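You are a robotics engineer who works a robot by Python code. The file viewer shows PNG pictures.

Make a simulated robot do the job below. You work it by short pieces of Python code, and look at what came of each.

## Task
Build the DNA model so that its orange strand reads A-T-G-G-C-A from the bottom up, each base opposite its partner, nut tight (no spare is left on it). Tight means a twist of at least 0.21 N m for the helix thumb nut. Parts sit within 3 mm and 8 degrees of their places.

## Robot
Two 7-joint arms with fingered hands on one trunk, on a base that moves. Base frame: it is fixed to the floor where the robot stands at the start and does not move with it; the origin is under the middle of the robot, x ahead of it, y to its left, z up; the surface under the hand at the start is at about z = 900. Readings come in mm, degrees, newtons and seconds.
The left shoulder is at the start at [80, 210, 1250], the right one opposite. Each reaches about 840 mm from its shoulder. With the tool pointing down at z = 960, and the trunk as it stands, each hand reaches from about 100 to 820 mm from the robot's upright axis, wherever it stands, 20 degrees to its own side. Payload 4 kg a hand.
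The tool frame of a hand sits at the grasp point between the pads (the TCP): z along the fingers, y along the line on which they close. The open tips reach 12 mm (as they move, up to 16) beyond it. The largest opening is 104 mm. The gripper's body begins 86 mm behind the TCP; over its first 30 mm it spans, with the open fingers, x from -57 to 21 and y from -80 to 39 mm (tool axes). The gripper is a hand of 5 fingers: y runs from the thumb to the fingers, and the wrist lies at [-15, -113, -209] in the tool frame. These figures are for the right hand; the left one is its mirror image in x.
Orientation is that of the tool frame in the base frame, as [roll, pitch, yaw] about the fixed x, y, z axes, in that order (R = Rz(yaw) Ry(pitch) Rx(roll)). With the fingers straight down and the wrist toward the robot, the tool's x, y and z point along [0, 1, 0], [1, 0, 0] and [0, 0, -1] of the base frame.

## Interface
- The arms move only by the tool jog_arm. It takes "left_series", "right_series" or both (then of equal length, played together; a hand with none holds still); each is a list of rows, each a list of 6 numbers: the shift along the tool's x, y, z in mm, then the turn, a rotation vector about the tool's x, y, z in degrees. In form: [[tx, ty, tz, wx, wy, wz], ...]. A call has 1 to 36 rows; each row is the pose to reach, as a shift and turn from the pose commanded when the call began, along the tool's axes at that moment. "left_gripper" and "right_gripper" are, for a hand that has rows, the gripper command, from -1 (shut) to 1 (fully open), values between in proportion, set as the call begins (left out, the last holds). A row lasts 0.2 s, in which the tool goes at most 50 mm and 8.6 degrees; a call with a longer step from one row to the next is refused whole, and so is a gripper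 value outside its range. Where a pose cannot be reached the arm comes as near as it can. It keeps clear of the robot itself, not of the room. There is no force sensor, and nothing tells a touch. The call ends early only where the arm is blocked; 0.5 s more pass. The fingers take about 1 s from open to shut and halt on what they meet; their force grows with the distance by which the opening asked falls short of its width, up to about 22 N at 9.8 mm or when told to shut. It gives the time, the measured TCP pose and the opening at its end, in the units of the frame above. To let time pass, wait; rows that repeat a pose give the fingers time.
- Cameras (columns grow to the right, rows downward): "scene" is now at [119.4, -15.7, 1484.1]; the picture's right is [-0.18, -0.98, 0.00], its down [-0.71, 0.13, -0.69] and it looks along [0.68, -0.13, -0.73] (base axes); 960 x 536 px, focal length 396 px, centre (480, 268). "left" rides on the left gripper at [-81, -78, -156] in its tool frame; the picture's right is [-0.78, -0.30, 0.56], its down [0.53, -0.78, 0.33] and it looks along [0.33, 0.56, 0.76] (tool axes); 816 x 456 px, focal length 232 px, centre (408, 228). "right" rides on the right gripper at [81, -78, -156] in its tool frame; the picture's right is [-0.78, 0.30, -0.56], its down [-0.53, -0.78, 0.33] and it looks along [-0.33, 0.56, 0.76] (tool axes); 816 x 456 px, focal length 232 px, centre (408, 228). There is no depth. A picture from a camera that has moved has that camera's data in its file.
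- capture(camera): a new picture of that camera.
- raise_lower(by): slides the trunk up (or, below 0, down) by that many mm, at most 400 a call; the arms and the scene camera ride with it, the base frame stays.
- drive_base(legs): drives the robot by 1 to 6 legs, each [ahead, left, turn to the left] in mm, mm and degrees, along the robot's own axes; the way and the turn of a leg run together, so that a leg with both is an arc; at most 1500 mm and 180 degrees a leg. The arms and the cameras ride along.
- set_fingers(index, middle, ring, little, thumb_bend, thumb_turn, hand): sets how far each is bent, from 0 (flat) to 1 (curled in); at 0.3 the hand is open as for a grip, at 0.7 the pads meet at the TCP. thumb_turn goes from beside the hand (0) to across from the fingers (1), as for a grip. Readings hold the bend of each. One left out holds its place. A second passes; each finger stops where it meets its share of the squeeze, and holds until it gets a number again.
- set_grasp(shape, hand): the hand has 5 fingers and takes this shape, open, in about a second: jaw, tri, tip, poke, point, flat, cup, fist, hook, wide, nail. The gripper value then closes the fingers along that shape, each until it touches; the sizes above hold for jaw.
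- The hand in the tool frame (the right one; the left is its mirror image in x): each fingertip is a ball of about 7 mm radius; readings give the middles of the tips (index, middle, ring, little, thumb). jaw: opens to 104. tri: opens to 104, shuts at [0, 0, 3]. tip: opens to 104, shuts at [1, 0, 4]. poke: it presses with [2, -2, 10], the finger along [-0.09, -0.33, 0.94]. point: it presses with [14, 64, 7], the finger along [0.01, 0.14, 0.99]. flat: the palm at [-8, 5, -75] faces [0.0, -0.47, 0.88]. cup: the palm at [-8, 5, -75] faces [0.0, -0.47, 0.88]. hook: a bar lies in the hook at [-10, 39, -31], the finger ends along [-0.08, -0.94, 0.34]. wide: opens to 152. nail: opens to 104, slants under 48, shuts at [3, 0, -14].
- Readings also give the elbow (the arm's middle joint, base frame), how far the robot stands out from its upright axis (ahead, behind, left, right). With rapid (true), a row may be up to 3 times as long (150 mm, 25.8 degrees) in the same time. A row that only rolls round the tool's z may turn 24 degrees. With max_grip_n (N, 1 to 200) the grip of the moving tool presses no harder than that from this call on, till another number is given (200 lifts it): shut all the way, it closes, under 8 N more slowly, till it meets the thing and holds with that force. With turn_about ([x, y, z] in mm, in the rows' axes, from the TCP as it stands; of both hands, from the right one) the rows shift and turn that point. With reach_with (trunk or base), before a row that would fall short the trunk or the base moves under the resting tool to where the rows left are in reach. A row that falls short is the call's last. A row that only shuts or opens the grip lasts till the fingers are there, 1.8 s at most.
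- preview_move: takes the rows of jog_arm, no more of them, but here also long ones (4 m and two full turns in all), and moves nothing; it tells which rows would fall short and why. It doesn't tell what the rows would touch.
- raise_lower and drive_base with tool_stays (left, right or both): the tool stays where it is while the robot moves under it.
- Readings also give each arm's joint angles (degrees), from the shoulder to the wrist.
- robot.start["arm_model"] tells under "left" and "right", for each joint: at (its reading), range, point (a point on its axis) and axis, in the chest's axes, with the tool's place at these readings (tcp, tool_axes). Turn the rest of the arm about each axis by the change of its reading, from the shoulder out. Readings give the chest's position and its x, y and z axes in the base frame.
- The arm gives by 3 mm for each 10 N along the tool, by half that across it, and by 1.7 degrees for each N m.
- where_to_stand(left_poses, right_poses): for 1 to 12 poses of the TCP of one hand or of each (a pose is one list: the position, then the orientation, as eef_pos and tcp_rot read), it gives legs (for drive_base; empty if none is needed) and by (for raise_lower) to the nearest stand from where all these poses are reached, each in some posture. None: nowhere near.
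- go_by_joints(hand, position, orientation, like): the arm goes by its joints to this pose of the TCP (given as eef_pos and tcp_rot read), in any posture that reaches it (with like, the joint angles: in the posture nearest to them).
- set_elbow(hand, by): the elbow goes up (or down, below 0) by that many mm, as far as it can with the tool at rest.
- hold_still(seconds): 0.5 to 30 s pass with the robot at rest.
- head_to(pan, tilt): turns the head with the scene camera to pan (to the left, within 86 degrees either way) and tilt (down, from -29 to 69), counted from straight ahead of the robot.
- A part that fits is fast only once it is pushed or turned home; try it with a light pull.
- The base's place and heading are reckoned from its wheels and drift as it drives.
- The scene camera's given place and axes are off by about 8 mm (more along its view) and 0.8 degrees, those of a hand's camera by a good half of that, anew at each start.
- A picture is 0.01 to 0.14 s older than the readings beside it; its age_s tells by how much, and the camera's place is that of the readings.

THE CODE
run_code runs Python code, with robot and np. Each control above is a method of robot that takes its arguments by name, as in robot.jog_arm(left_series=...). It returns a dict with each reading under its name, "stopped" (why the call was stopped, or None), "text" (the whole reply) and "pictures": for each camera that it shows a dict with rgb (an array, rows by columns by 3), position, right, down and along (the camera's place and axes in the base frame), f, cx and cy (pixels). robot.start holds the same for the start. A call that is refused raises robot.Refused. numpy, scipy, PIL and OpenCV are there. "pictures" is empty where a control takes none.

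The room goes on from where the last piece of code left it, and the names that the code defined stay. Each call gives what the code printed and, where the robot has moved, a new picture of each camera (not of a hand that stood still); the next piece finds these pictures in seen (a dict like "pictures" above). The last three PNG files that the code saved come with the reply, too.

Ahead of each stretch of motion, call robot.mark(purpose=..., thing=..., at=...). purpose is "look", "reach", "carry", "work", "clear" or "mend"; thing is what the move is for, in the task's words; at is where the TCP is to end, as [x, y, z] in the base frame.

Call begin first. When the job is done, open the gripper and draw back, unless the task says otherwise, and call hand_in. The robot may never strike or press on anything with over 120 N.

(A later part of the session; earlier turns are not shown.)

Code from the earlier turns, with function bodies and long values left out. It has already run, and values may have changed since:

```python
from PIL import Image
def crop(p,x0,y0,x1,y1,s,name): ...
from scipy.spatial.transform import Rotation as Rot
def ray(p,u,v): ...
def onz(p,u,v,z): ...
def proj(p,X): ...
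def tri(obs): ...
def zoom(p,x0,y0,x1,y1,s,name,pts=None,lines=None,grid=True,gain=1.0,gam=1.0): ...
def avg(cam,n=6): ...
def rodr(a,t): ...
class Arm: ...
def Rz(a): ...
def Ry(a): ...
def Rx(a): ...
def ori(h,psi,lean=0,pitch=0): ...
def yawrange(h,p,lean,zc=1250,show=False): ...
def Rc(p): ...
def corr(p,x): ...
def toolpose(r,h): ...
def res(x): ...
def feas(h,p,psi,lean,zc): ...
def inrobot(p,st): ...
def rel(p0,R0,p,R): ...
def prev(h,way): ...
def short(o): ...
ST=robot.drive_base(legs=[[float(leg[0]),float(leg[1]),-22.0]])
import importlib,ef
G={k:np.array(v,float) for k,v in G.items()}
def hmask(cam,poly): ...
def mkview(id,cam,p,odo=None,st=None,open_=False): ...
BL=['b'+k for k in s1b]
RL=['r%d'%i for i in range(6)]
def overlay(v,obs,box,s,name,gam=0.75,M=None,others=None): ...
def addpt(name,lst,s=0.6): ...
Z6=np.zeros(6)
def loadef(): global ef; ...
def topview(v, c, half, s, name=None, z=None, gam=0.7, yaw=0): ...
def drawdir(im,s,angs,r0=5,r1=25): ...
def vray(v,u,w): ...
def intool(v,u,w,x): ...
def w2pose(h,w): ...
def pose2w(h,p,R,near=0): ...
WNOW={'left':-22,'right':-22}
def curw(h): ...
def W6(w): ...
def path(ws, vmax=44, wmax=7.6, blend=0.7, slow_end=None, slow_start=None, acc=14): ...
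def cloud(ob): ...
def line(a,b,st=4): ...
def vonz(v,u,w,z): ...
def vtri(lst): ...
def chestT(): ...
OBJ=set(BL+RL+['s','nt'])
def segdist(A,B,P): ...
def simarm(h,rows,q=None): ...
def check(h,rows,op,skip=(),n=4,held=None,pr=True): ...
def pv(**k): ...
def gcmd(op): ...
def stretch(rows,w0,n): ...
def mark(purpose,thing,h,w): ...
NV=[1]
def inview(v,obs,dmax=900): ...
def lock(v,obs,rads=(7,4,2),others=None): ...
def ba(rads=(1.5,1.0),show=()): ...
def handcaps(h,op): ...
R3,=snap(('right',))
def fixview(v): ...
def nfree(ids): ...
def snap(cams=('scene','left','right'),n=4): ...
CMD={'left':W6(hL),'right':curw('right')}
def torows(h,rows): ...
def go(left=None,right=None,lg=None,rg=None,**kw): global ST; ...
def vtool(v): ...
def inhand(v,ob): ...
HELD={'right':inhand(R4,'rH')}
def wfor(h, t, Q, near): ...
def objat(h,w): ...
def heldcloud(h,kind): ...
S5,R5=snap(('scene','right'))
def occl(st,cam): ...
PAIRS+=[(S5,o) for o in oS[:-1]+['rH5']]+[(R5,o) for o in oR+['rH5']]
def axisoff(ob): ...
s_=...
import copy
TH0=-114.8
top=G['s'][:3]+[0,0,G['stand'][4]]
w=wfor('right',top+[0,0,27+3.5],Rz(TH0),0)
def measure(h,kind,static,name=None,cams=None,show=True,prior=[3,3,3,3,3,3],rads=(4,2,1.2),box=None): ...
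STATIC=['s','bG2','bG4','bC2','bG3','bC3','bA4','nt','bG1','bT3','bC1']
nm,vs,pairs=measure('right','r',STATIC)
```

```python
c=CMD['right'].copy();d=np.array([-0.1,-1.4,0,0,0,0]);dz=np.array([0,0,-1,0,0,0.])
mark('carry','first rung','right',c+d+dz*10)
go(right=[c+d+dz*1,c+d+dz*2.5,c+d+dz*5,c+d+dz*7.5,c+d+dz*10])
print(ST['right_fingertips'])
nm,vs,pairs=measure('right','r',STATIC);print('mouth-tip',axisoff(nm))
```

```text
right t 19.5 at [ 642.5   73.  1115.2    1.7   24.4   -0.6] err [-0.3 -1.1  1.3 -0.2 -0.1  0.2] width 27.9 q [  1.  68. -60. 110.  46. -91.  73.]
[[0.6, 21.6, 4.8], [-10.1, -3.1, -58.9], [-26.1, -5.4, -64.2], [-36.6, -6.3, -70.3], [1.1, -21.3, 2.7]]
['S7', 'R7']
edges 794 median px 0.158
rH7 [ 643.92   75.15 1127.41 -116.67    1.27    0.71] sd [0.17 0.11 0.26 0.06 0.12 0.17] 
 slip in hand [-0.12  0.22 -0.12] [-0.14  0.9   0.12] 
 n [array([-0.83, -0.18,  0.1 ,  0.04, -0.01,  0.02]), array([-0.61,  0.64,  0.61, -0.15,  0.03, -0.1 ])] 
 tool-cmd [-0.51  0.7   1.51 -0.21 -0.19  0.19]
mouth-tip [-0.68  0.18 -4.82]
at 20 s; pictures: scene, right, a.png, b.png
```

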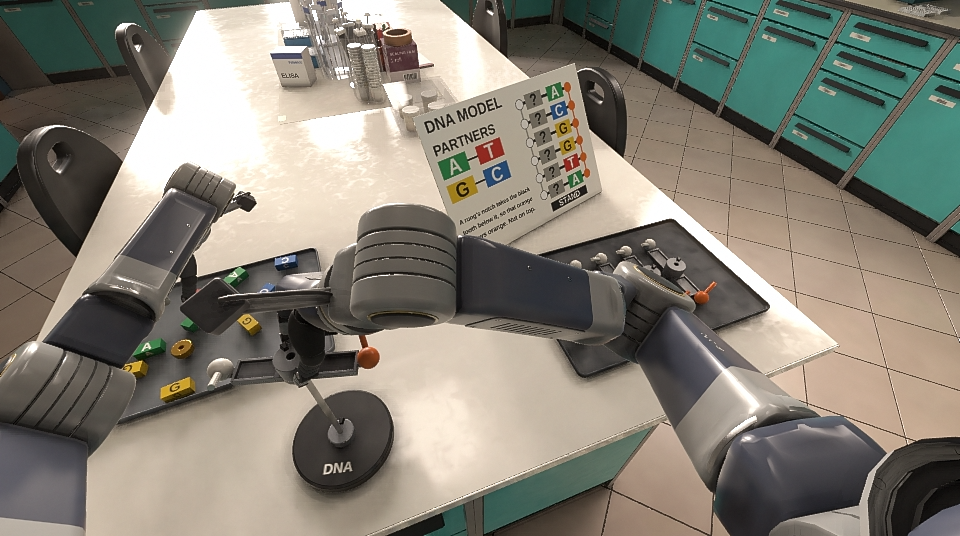

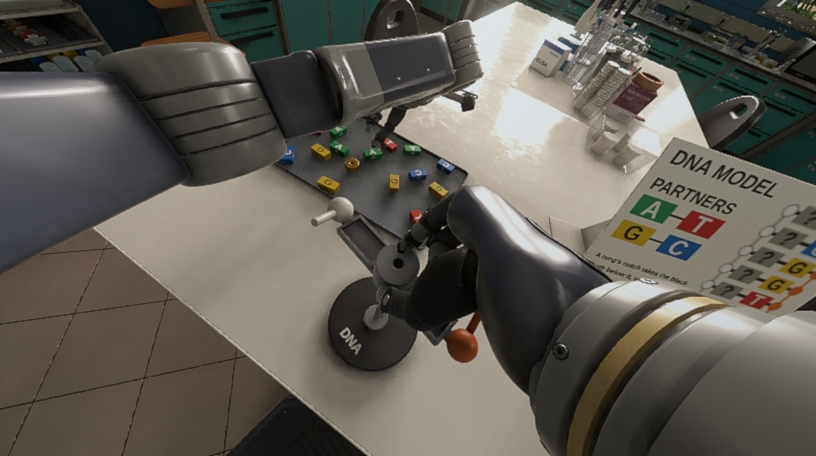

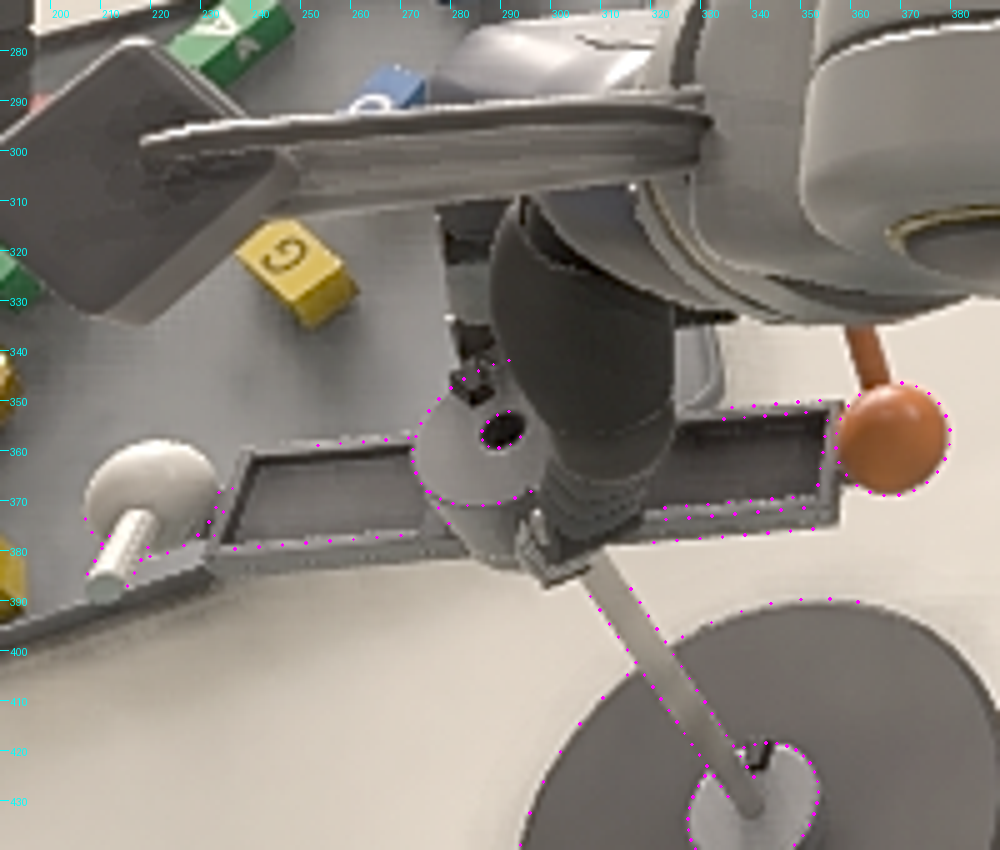

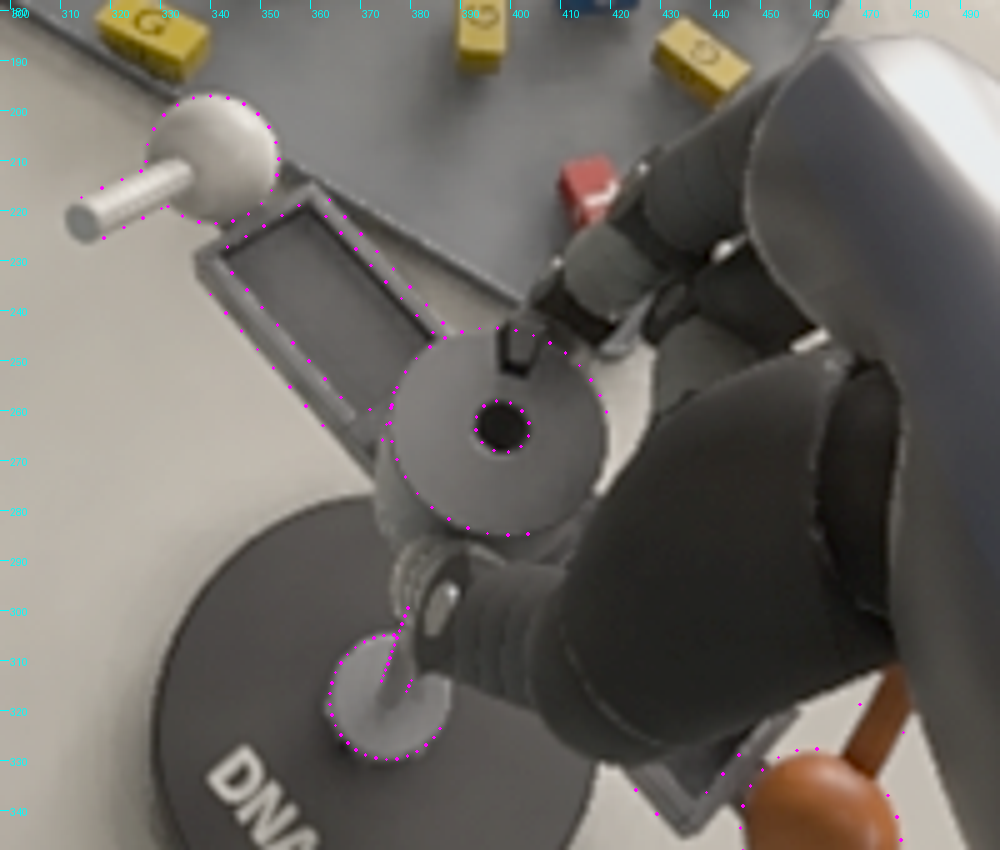

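```python
w=wfor('right',top+[0,0,27-32],Rz(TH0),0);print(w,w-CMD['right'])
w[:2]=w[:2]*.5+CMD['right'][:2]*.5+[0.1,-0.2]
go(right=path([CMD['right'],w],vmax=8,wmax=2))
nm,vs,pairs=measure('right','r',STATIC);print('mouth-tip',axisoff(nm))
```

```text
[ 642.79   74.84 1088.19    3.55   23.     -1.33] [  0.     0.8  -25.68   1.69  -1.48  -0.49]
right t 20.7 at [ 643.1   74.9 1088.4    3.5   23.    -1.6] err [ 0.2  0.6  0.2 -0.   0.  -0.2] width 27.0 q [  3.  65. -64. 110.  44. -87.  71.]
['S8', 'R8']
edges 838 median px 0.159
rH8 [ 644.54   74.81 1100.6  -116.38    0.65    0.5 ] sd [0.15 0.1  0.25 0.07 0.15 0.19] 
 slip in hand [-1.09 -0.04 -0.08] [-0.01  0.8   1.62] 
 n [array([-0.61, -0.12,  0.25,  0.03, -0.  ,  0.02]), array([-0.22,  0.98,  0.49, -0.11,  0.01,  0.03])] 
 tool-cmd [ 0.18  0.84  0.72 -0.1  -0.16 -0.15]
mouth-tip [  0.04  -0.45 -31.63]
at 21 s; pictures: scene, right, a.png, b.png
```

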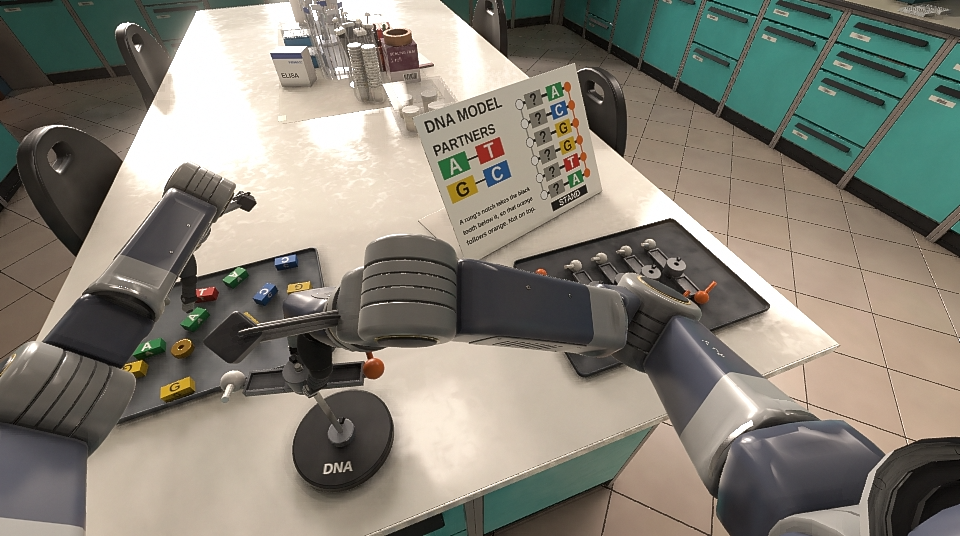

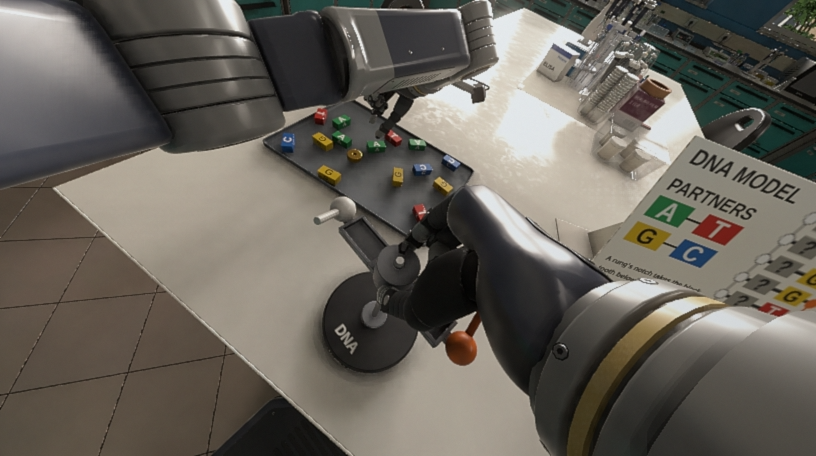

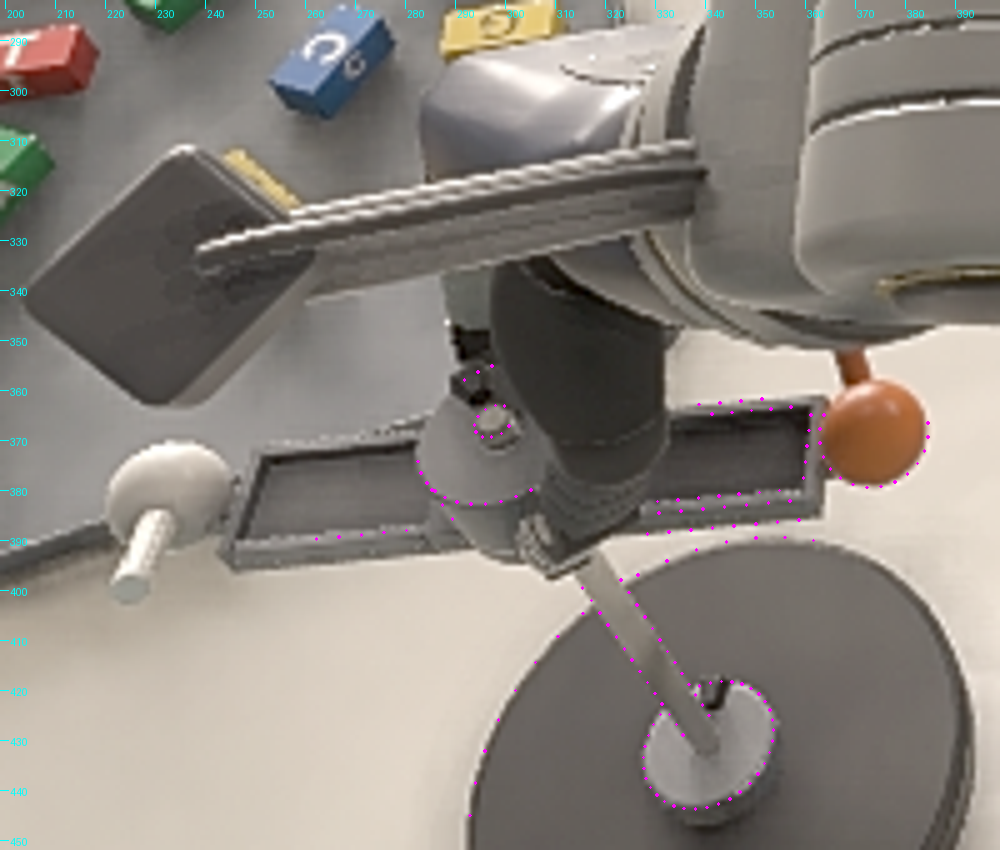

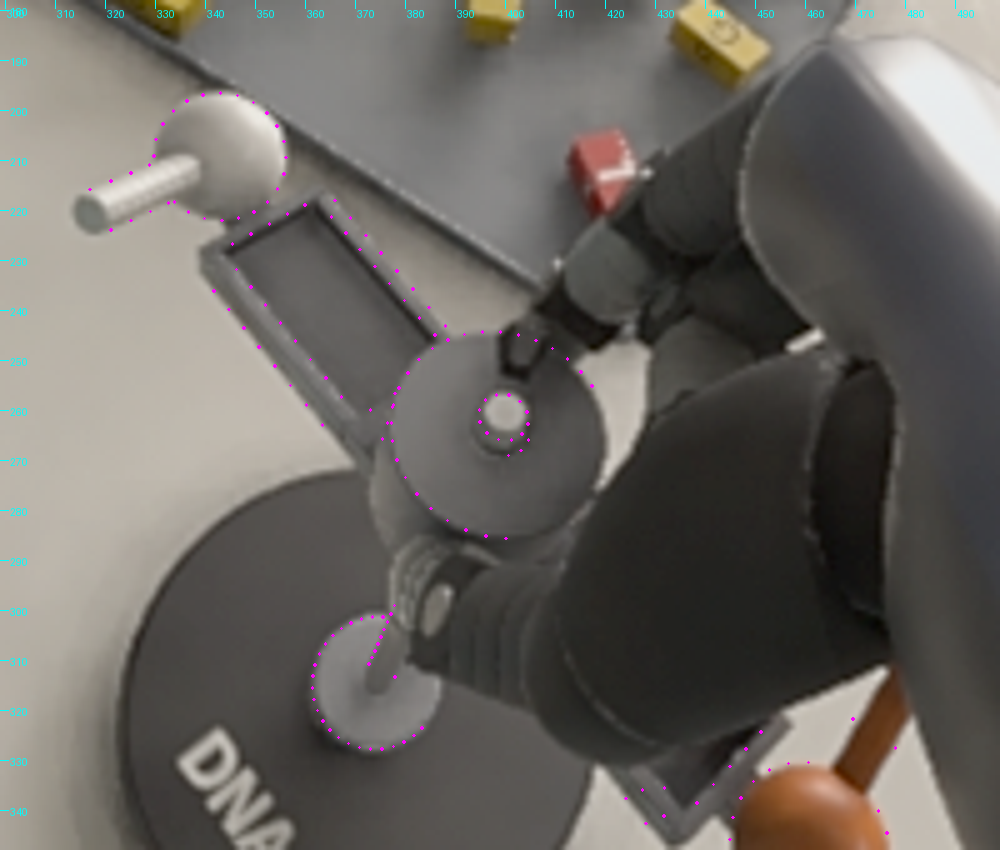

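```python
w=CMD['right'].copy();w[2]+=(G['s'][2]+27+8)-G[nm][2]+0.4;w[3]+=1.6;w[4]=23.5;w[1]+=0.3
rows=path([CMD['right'],w],vmax=24,wmax=3,slow_end=(12,8));check('right',rows,29)
mark('carry','first rung','right',w)
go(right=rows)
nm,vs,pairs=measure('right','r',STATIC);print('above seat',G[nm][2]-27-G['s'][2],G[nm][:2]-G['s'][:2])
```

```text
right 8 rows; near: [('s', (9.9, 'itip', 1)), ('table', (38.9, 'ttip', 7)), ('trayR', (119.4, 'forearm', 6)), ('trayL', (123.6, 'idx', 7))] ; ik err 0.1 0.0 q [ 14.  46. -82. 106.  28. -67.  64.]
right t 22.8 at [643.6  74.3 952.7   5.   23.1  -1.5] err [ 0.7 -0.3  1.9 -0.2 -0.4 -0.1] width 28.0 q [ 13.  46. -81. 106.  27. -68.  64.]
['S9', 'R9']
edges 910 median px 0.141
rH9 [ 644.45   75.01  963.96 -112.91    0.01    0.4 ] sd [0.17 0.11 0.16 0.08 0.17 0.23] 
 slip in hand [0.07 0.17 0.1 ] [ 0.6  -0.83 -2.06] 
 n [array([-0.26,  0.41,  0.13, -0.04,  0.  ,  0.05]), array([-0.75,  0.35,  0.14, -0.18,  0.01, -0.24])] 
 tool-cmd [-0.12  0.63  1.45 -0.35 -0.41  0.02]
above seat 9.067035693167668 [ 0.19 -0.56]
at 23 s; pictures: scene, right, a.png, b.png
```

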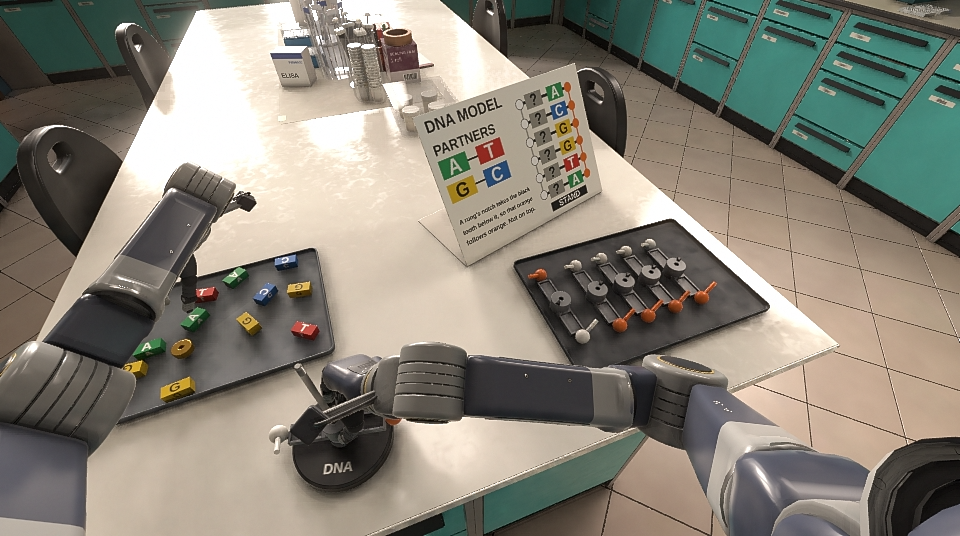

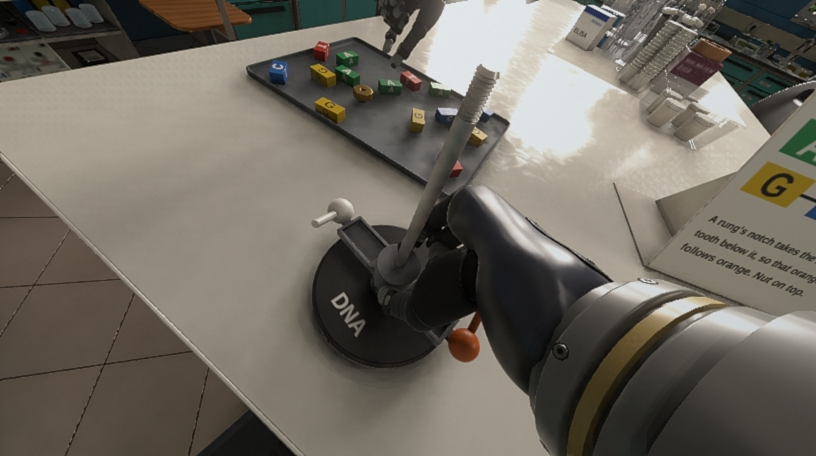

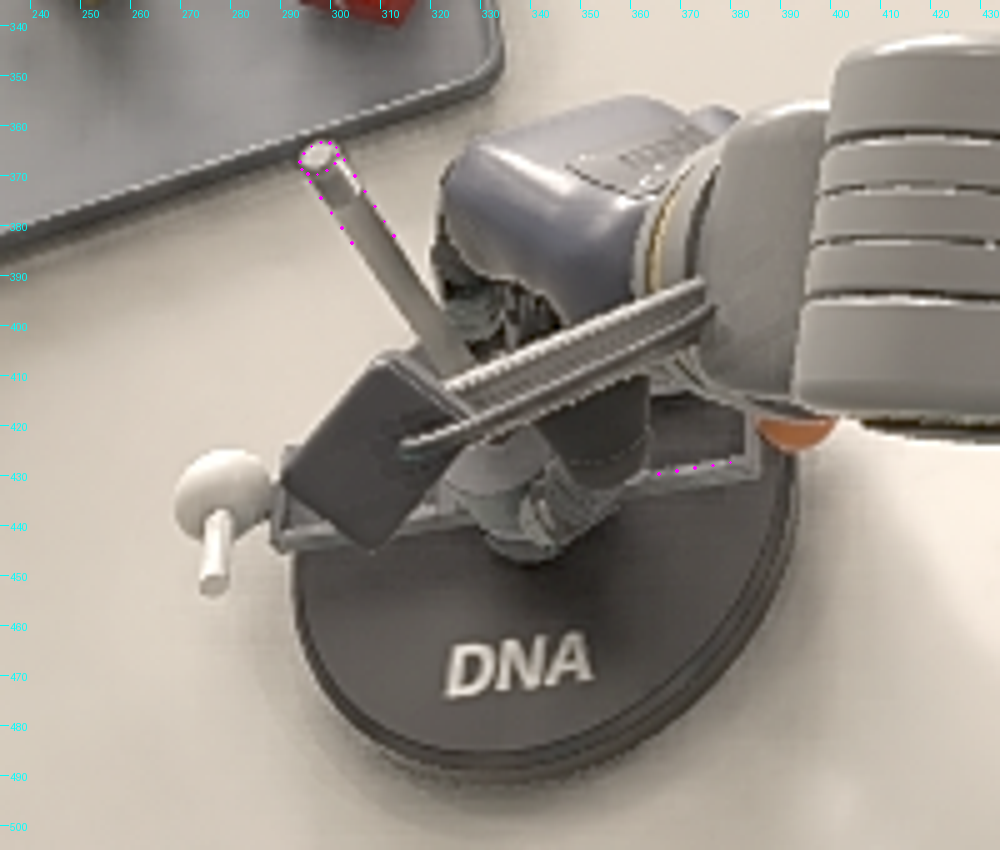

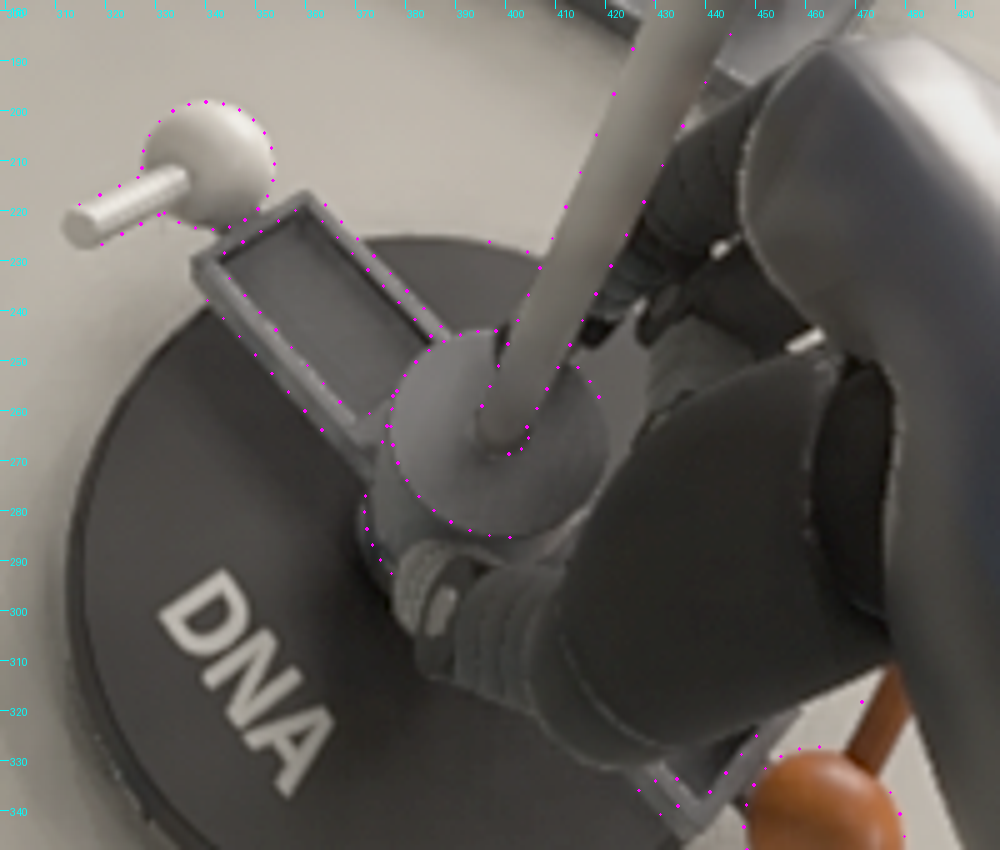

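```python
R9=vs[1]
zoom(R9,445,55,515,135,12,'c.png',gam=0.9,pts=ef.pj(R9,ef.campose(R9,G),np.array([top-[0,0,z] for z in(0,5,10,15,20)])))
c=CMD['right'].copy();w=c+[0,0,-10.3,-1.8,0,0]
go(right=[c+[0,0,-2,-1.2,0,0],c+[0,0,-4.5,-1.8,0,0],c+[0,0,-7.5,-1.8,0,0],w])
nm,vs,pairs=measure('right','r',STATIC);print('above seat',G[nm][2]-27-G['s'][2],G[nm][:2]-G['s'][:2])
```

```text
right t 23.9 at [643.4  73.2 943.4   3.1  23.7  -1.5] err [ 0.5 -1.3  2.8 -0.3  0.2 -0.1] width 28.3 q [ 14.  44. -83. 106.  24. -67.  66.]
['S10', 'R10']
edges 890 median px 0.137
rH10 [ 644.47   74.72  955.05 -114.13    0.63    0.49] sd [0.18 0.11 0.15 0.08 0.18 0.23] 
 slip in hand [ 0.28 -0.12 -0.47] [ 0.23  0.33 -0.22] 
 n [array([-0.07,  0.25,  0.27, -0.02,  0.02,  0.04]), array([-0.8 ,  1.32, -0.14, -0.23,  0.21,  0.  ])] 
 tool-cmd [ 0.05  0.39  2.31 -0.08 -0.11 -0.05]
above seat 0.16411610032241697 [ 0.21 -0.85]
at 24 s; pictures: scene, right, c.png, a.png, b.png
```

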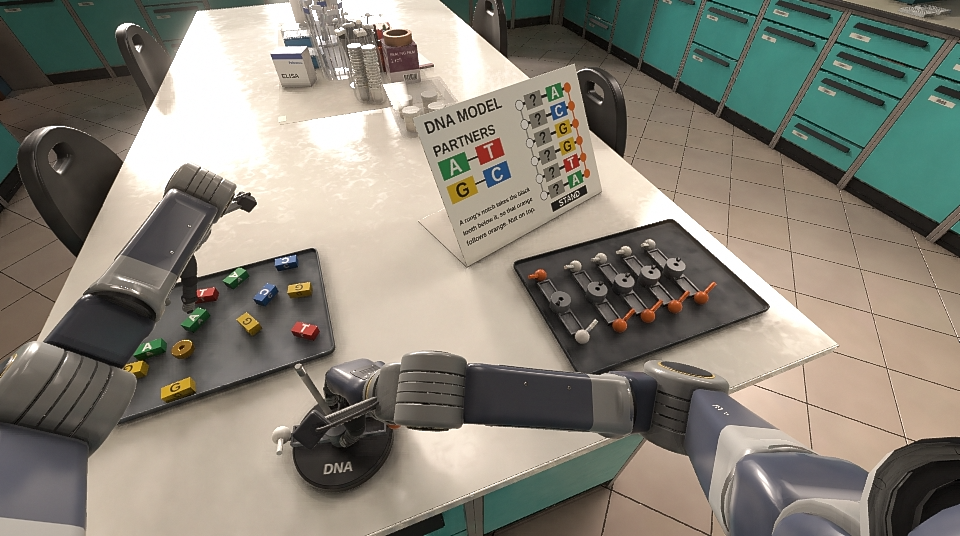

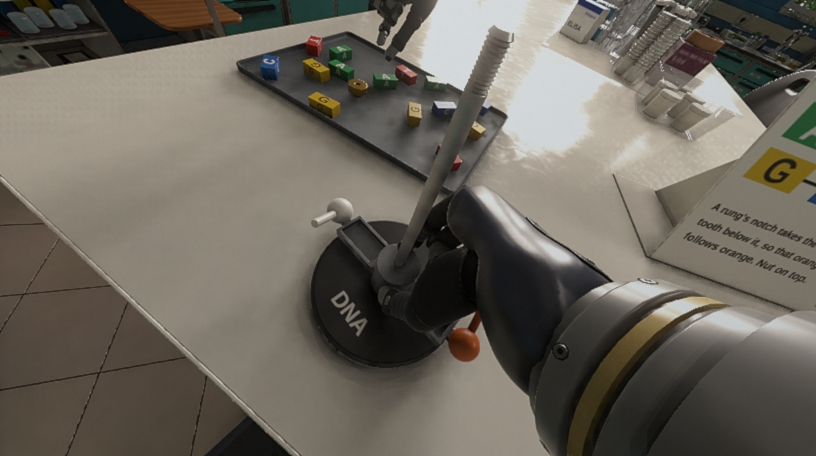

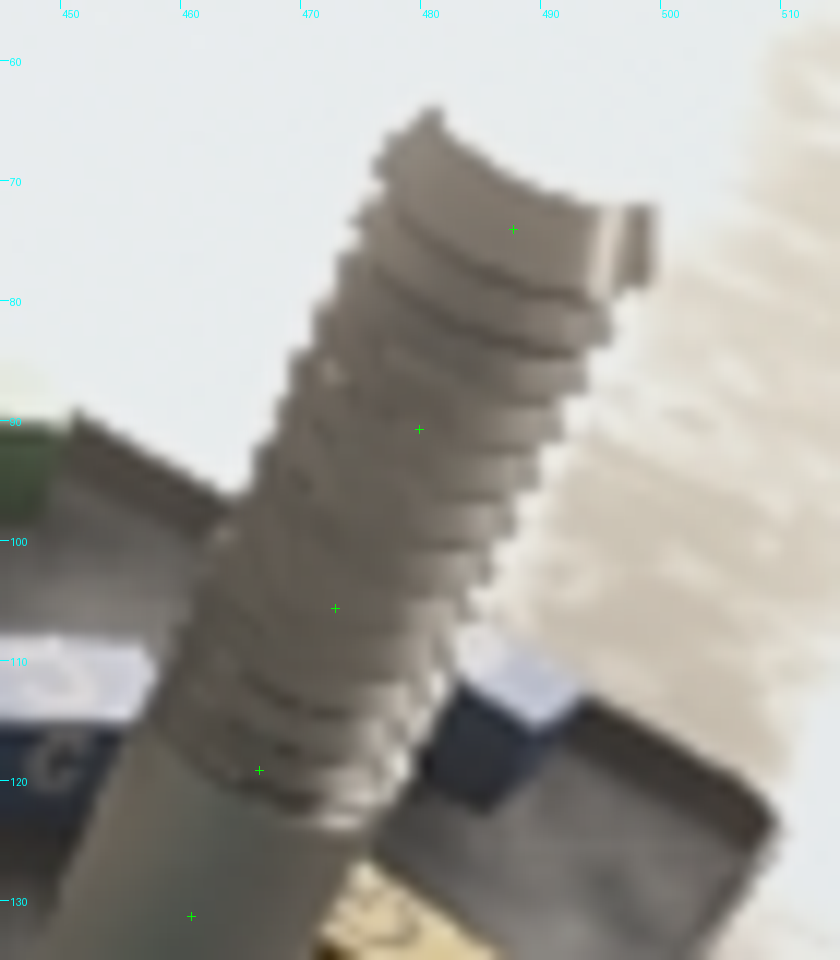

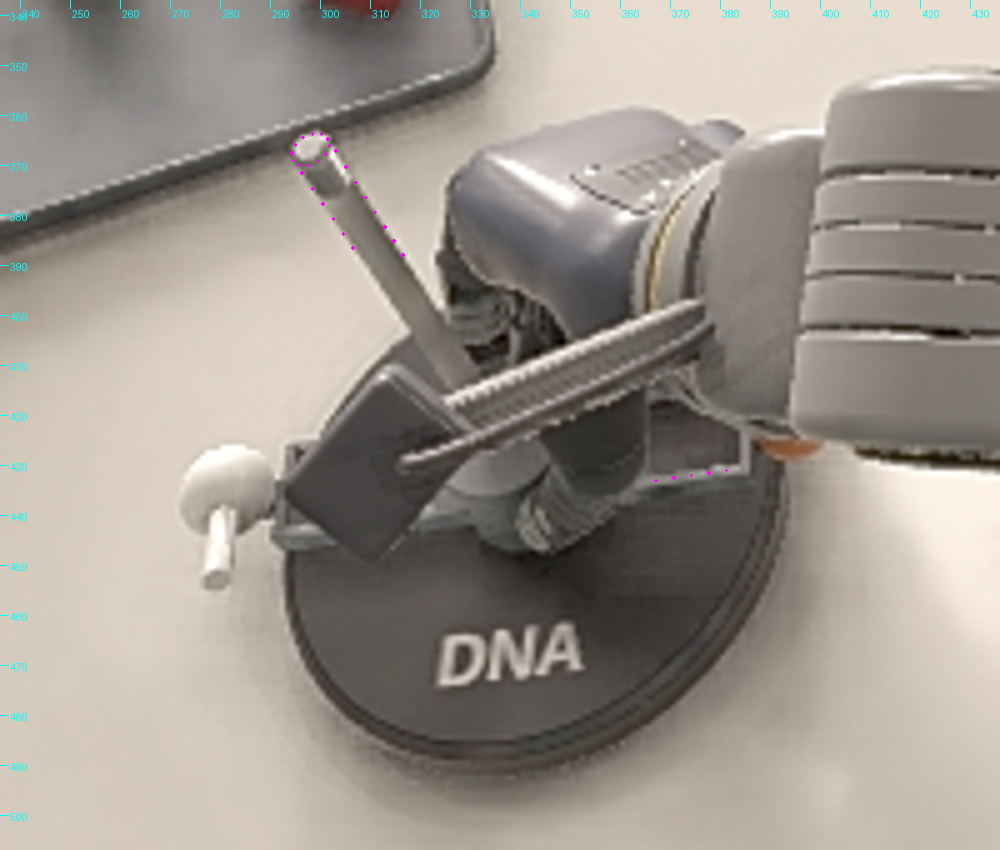

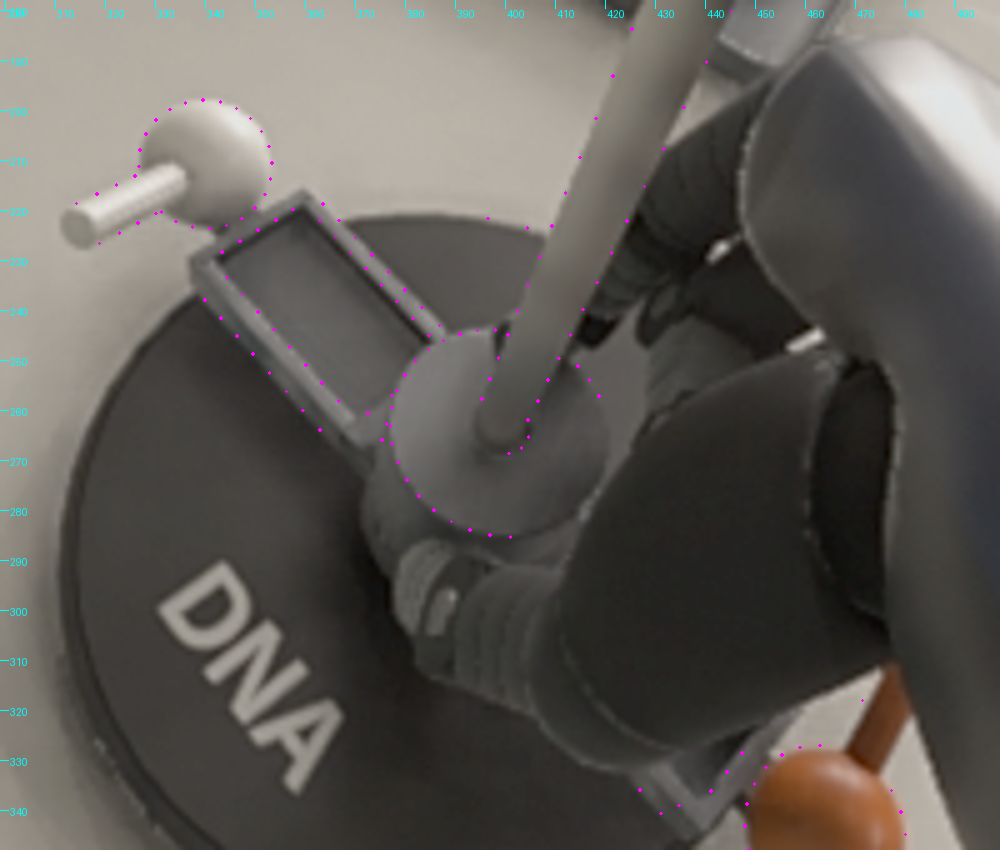

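```python
t_,Q_=ef.pose6(G['r5']);print('cam in rung frame',Q_.T@(ef.campose(R3,G)[0]-t_))
Image.fromarray(np.hstack([topview(R3,G['r5'][:3]+Rz(G['r5'][3])@[-41,0,-18],28,10,yaw=G['r5'][3]),topview(S5,G['rH5'][:3]+Rz(G['rH5'][3])@[-41,0,-18],28,10,yaw=G['rH5'][3])])).save('c.png')
t_,Q_=ef.pose6(G['rH5']);print('cam in rung frame',Q_.T@(ef.campose(S5,G)[0]-t_))
G['rP0']=np.r_[G['s'][:2],G['s'][2]+27,G[nm][3]];OBJ.add('rP0')
mark('clear','first rung','right',CMD['right'])
go(right=[CMD['right']+[0,0,1,0,0,0]],rg=gcmd(50))
def bgrip(b,psi_near,lean,depth=5.5,along=0):
    ps=(G[b][3]+90-psi_near+90)%180-90+psi_near
    return np.r_[G[b][:3]+[0,0,-depth]+Rz(ps+90)@[along,0,0],ps,lean,0]
def rgrip(r,psi,lean=25):return np.r_[G[r][:2],G[r][2]-8.5,psi,lean,0]
gL=bgrip('bA3',41,-24);rowsL=path([CMD['left'],gL+[0,0,20,0,0,0],gL],slow_end=(15,7))
gR=rgrip('r4',-92);hR=gR+[0,0,45,0,0,0]
c=CMD['right'];back=-ori('right',*c[3:])[:,2]
rowsR=path([c,c+np.r_[back*60,0,0,0],c+[0,-120,90,-12,0,0],hR+[0,90,50,20,0,0],hR],slow_start=(15,10))
check('right',rowsR,48);check('left',rowsL,32)
pv(left=rowsL,right=rowsR)
```

```text
cam in rung frame [ 30.25 -71.09 175.62]
cam in rung frame [ 181.27 -245.65  336.2 ]
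right t 25.4 at [643.3  73.5 941.8   3.2  23.4  -1.4] err [ 0.4 -1.   0.2 -0.1 -0.1 -0.1] width 49.5 q [ 14.  44. -83. 105.  24. -67.  66.]
right 21 rows; near: [('rP0', (5.8, 'itip', 1)), ('s', (12.8, 'mid', 0)), ('r4', (29.1, 'itip', 20)), ('r3', (29.7, 'ttip', 20))] ; ik err 0.1 0.0 q [ 64.  51. -60.  82.  17. -73.  78.]
left 5 rows; near: [('table', (3.2, 'itip', 4)), ('bA3', (5.5, 'ttip', 3)), ('bT2', (16.9, 'idx', 4)), ('nt', (33.7, 'ttip', 4))] ; ik err 0.1 0.0 q [ 18.  71. -62.  21.  15. -86.  61.]
preview: ok
at 25 s; pictures: scene, right, c.png
```

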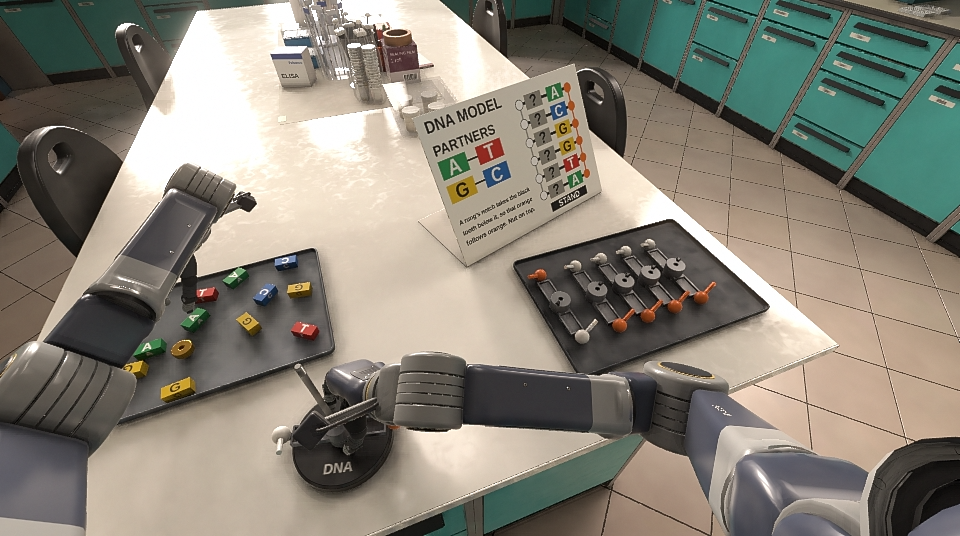

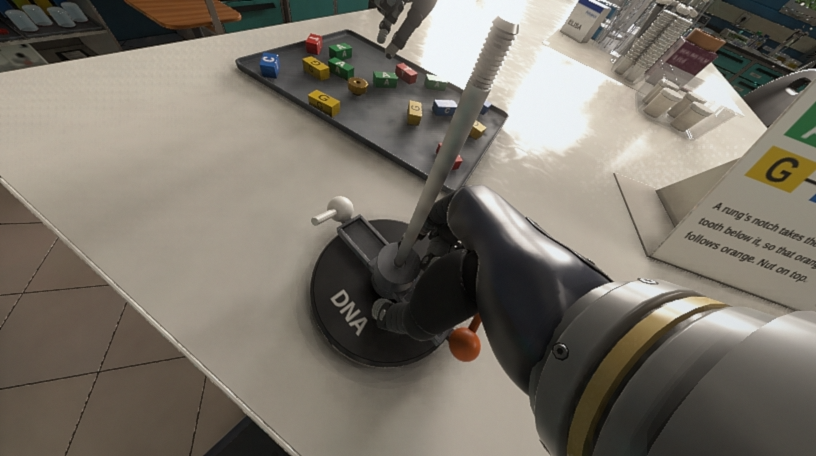

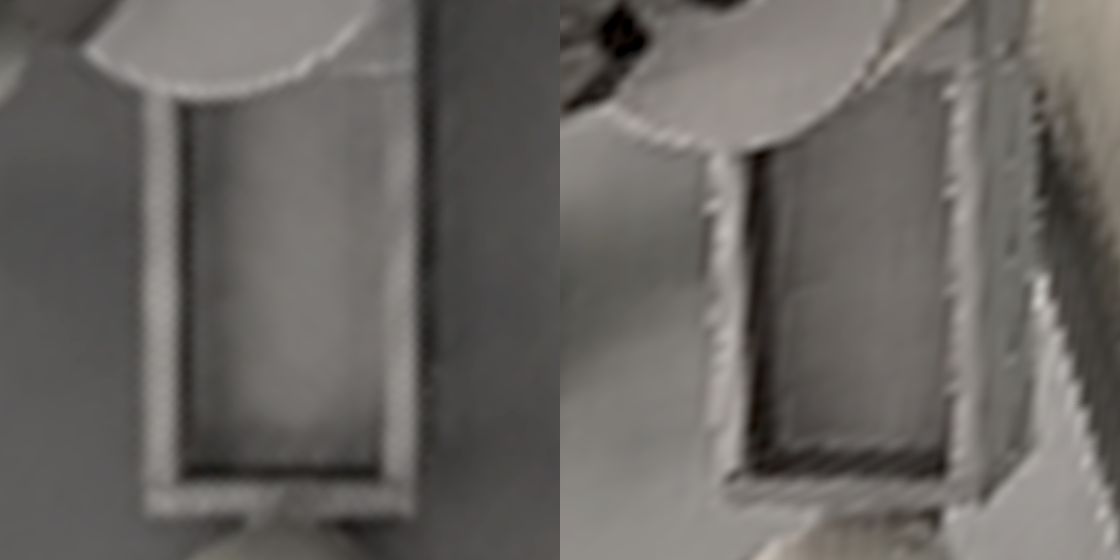

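```python
gL=bgrip('bA3',41,-24,4.8);rowsL=path([CMD['left'],gL+[0,0,20,0,0,0],gL],vmax=12,slow_end=(15,5))
mark('reach','base A and second rung','left',gL)
go(left=rowsL,right=rowsR,rg=gcmd(46))
def look(h,static,show=None,cams=None):
    vs=snap(cams or (h,));pairs=[]
    for v in vs:
        st_=inview(v,static,500 if v['cam']!='scene' else 1000)
        ef.fit(G,[(v,o) for o in st_],{'n_'+v['id']:([1.5,1.5,1.5,.15,.15,.15],Z6)},rads=(4,2,1.3),others=list(OBJ),verbose=False);pairs+=[(v,o) for o in st_]
        if v['cam']!='scene':print(v['id'],G['n_'+v['id']],'tool-cmd',pose2w(v['cam'],*vtool(v),WNOW[v['cam']])-CMD[v['cam']])
    return vs,pairs
TRAYB=lambda:[o for o in OBJ if o in BL or o=='nt']
TRAYR=lambda:[o for o in OBJ if o in RL]
(L11,),pl=look('left',TRAYB());(R11,),pr_=look('right',TRAYR())
overlay(L11,TRAYB(),(330,190,530,360),6,'a.png')
print(ST['left_fingertips'])
```

```text
left t 30.6 at [984.5 235.1 916.2  41.3 -23.8   0.1] err [-2.9  1.3  0.7  0.2  0.2  0.1] width 32.2 q [ 20.  70. -62.  26.  14. -88.  61.]
right t 30.6 at [ 608.8 -585.8  967.   -91.9   25.    -0.2] err [ 0.9  0.8  0.5  0.1  0.  -0.2] width 44.4 q [ 65.  50. -60.  83.  16. -73.  78.]
['L11']
L11 [ 0.94  0.81 -0.17 -0.03 -0.02  0.02] tool-cmd [-2.34  2.92  0.29  0.22  0.23  0.12]
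['R12']
R12 [-2.19 -0.84 -0.15  0.03 -0.12 -0.13] tool-cmd [-1.17 -0.17 -0.34  0.09  0.16 -0.08]
[[-1.3, 23.6, 3.7], [8.4, -3.6, -47.1], [25.0, -6.7, -55.6], [36.1, -8.9, -62.1], [0.3, -24.7, 3.6]]
at 31 s; pictures: scene, right, left, a.png
```

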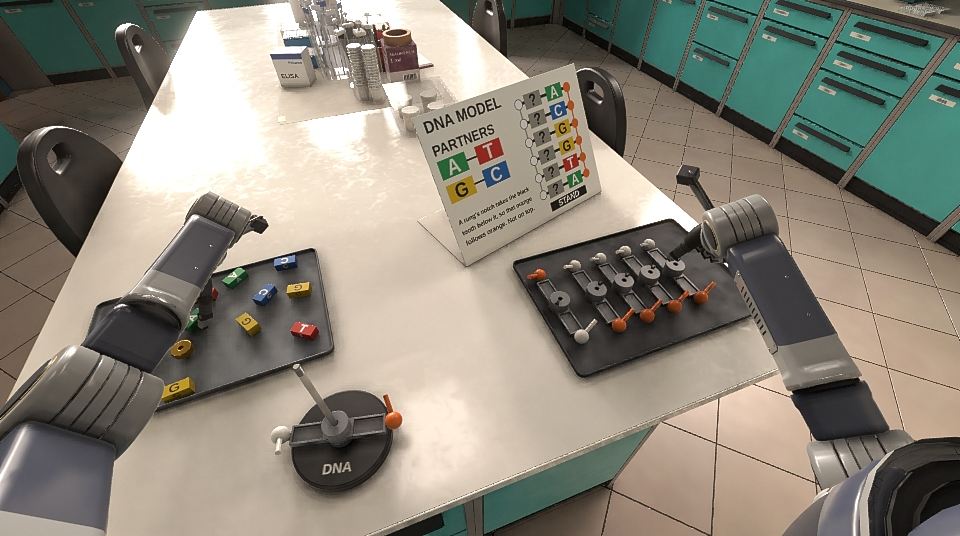

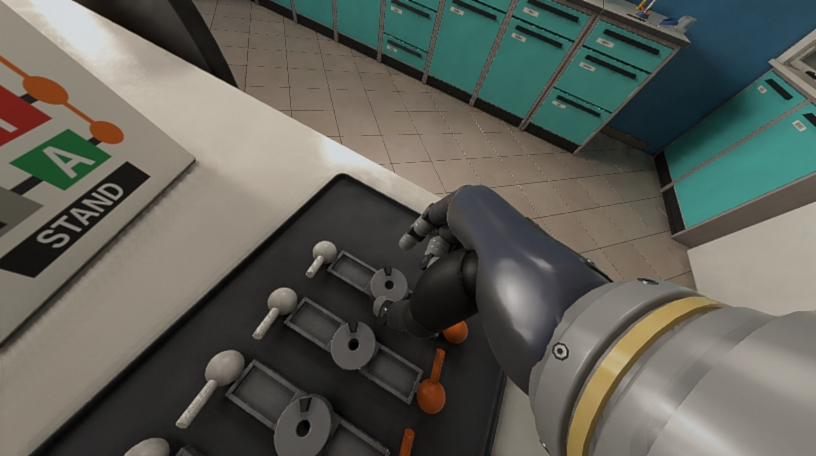

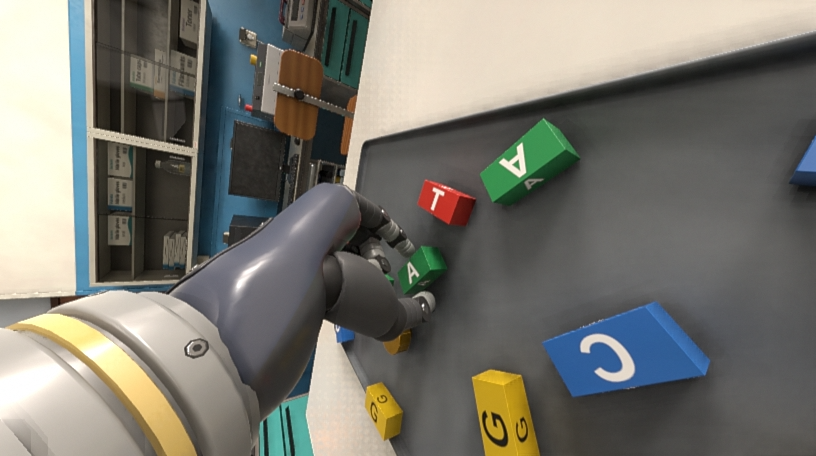

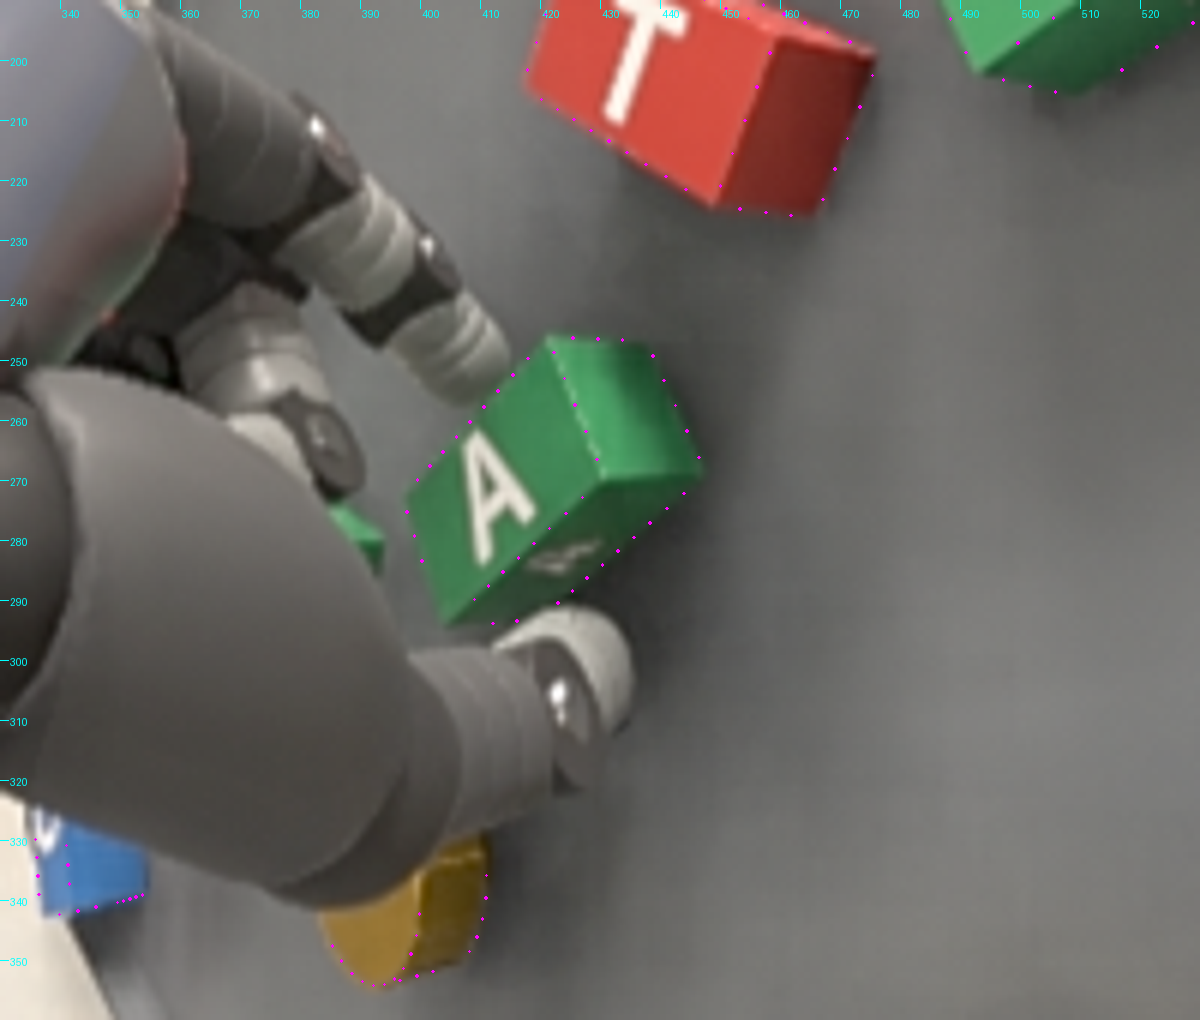

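```python
CMD['left']=CMD['left']+[-2.3,2.7,0.3,0.15,0.25,0.1]
PAIRS+=pl+pr_
mark('reach','base A','left',CMD['left'])
go(left=[CMD['left']],lg=-1,max_grip_n=10)
print(ST['left_fingertips'])
OBJ.discard('bA3')
(S13,L13),pl=look('left',TRAYB()+['s'],cams=('scene','left'))
G['bH']=np.r_[G['bA3'],0,0]
SD,M,rr=ef.fit(G,[(L13,'bH')],{'bH':[3,3,2,4,4,4]},rads=(4,2,1.2));print(G['bH'],G['bH'][:4]-G['bA3'],SD['bH'])
HELD['left']=inhand(L13,'bH')
G['rP0']=np.r_[G['rP0'][:4],0,0]
SD,M,rr=ef.fit(G,[(S13,'rP0')],{'rP0':[.5,.5,.3,3,.5,.5]},rads=(2,1.2),others=['s']);print(G['rP0'],G['s'])
overlay(L13,TRAYB()+['bH'],(330,190,530,360),6,'a.png')
overlay(S13,['s','rP0'],(260,355,420,495),7,'b.png')
```

```text
left t 32.1 at [984.5 235.2 916.2  41.3 -23.8   0.1] err [-0.6 -1.3  0.4  0.1 -0.1 -0. ] width 18.4 q [ 20.  70. -62.  26.  14. -88.  61.]
[[0.5, 15.6, 2.7], [8.8, -2.9, -53.3], [24.8, -7.8, -59.5], [36.0, -7.7, -66.4], [0.5, -14.0, 2.7]]
['S13', 'L13']
L13 [ 1.03  0.86 -0.22 -0.03 -0.02  0.03] tool-cmd [ 0.03  0.37 -0.06  0.08 -0.02  0.02]
edges 35 median px 0.085
[988.58 234.68 920.72 130.89  -0.83   0.71] [ 1.11  0.81  0.38 -0.24] [0.19 0.93 0.75 0.58 0.58 0.66]
edges 137 median px 0.165
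[ 644.77   75.12  954.8  -114.76    0.03    0.65] [644.26  75.57 927.89 -20.  ]
at 32 s; pictures: scene, left, a.png, b.png
```

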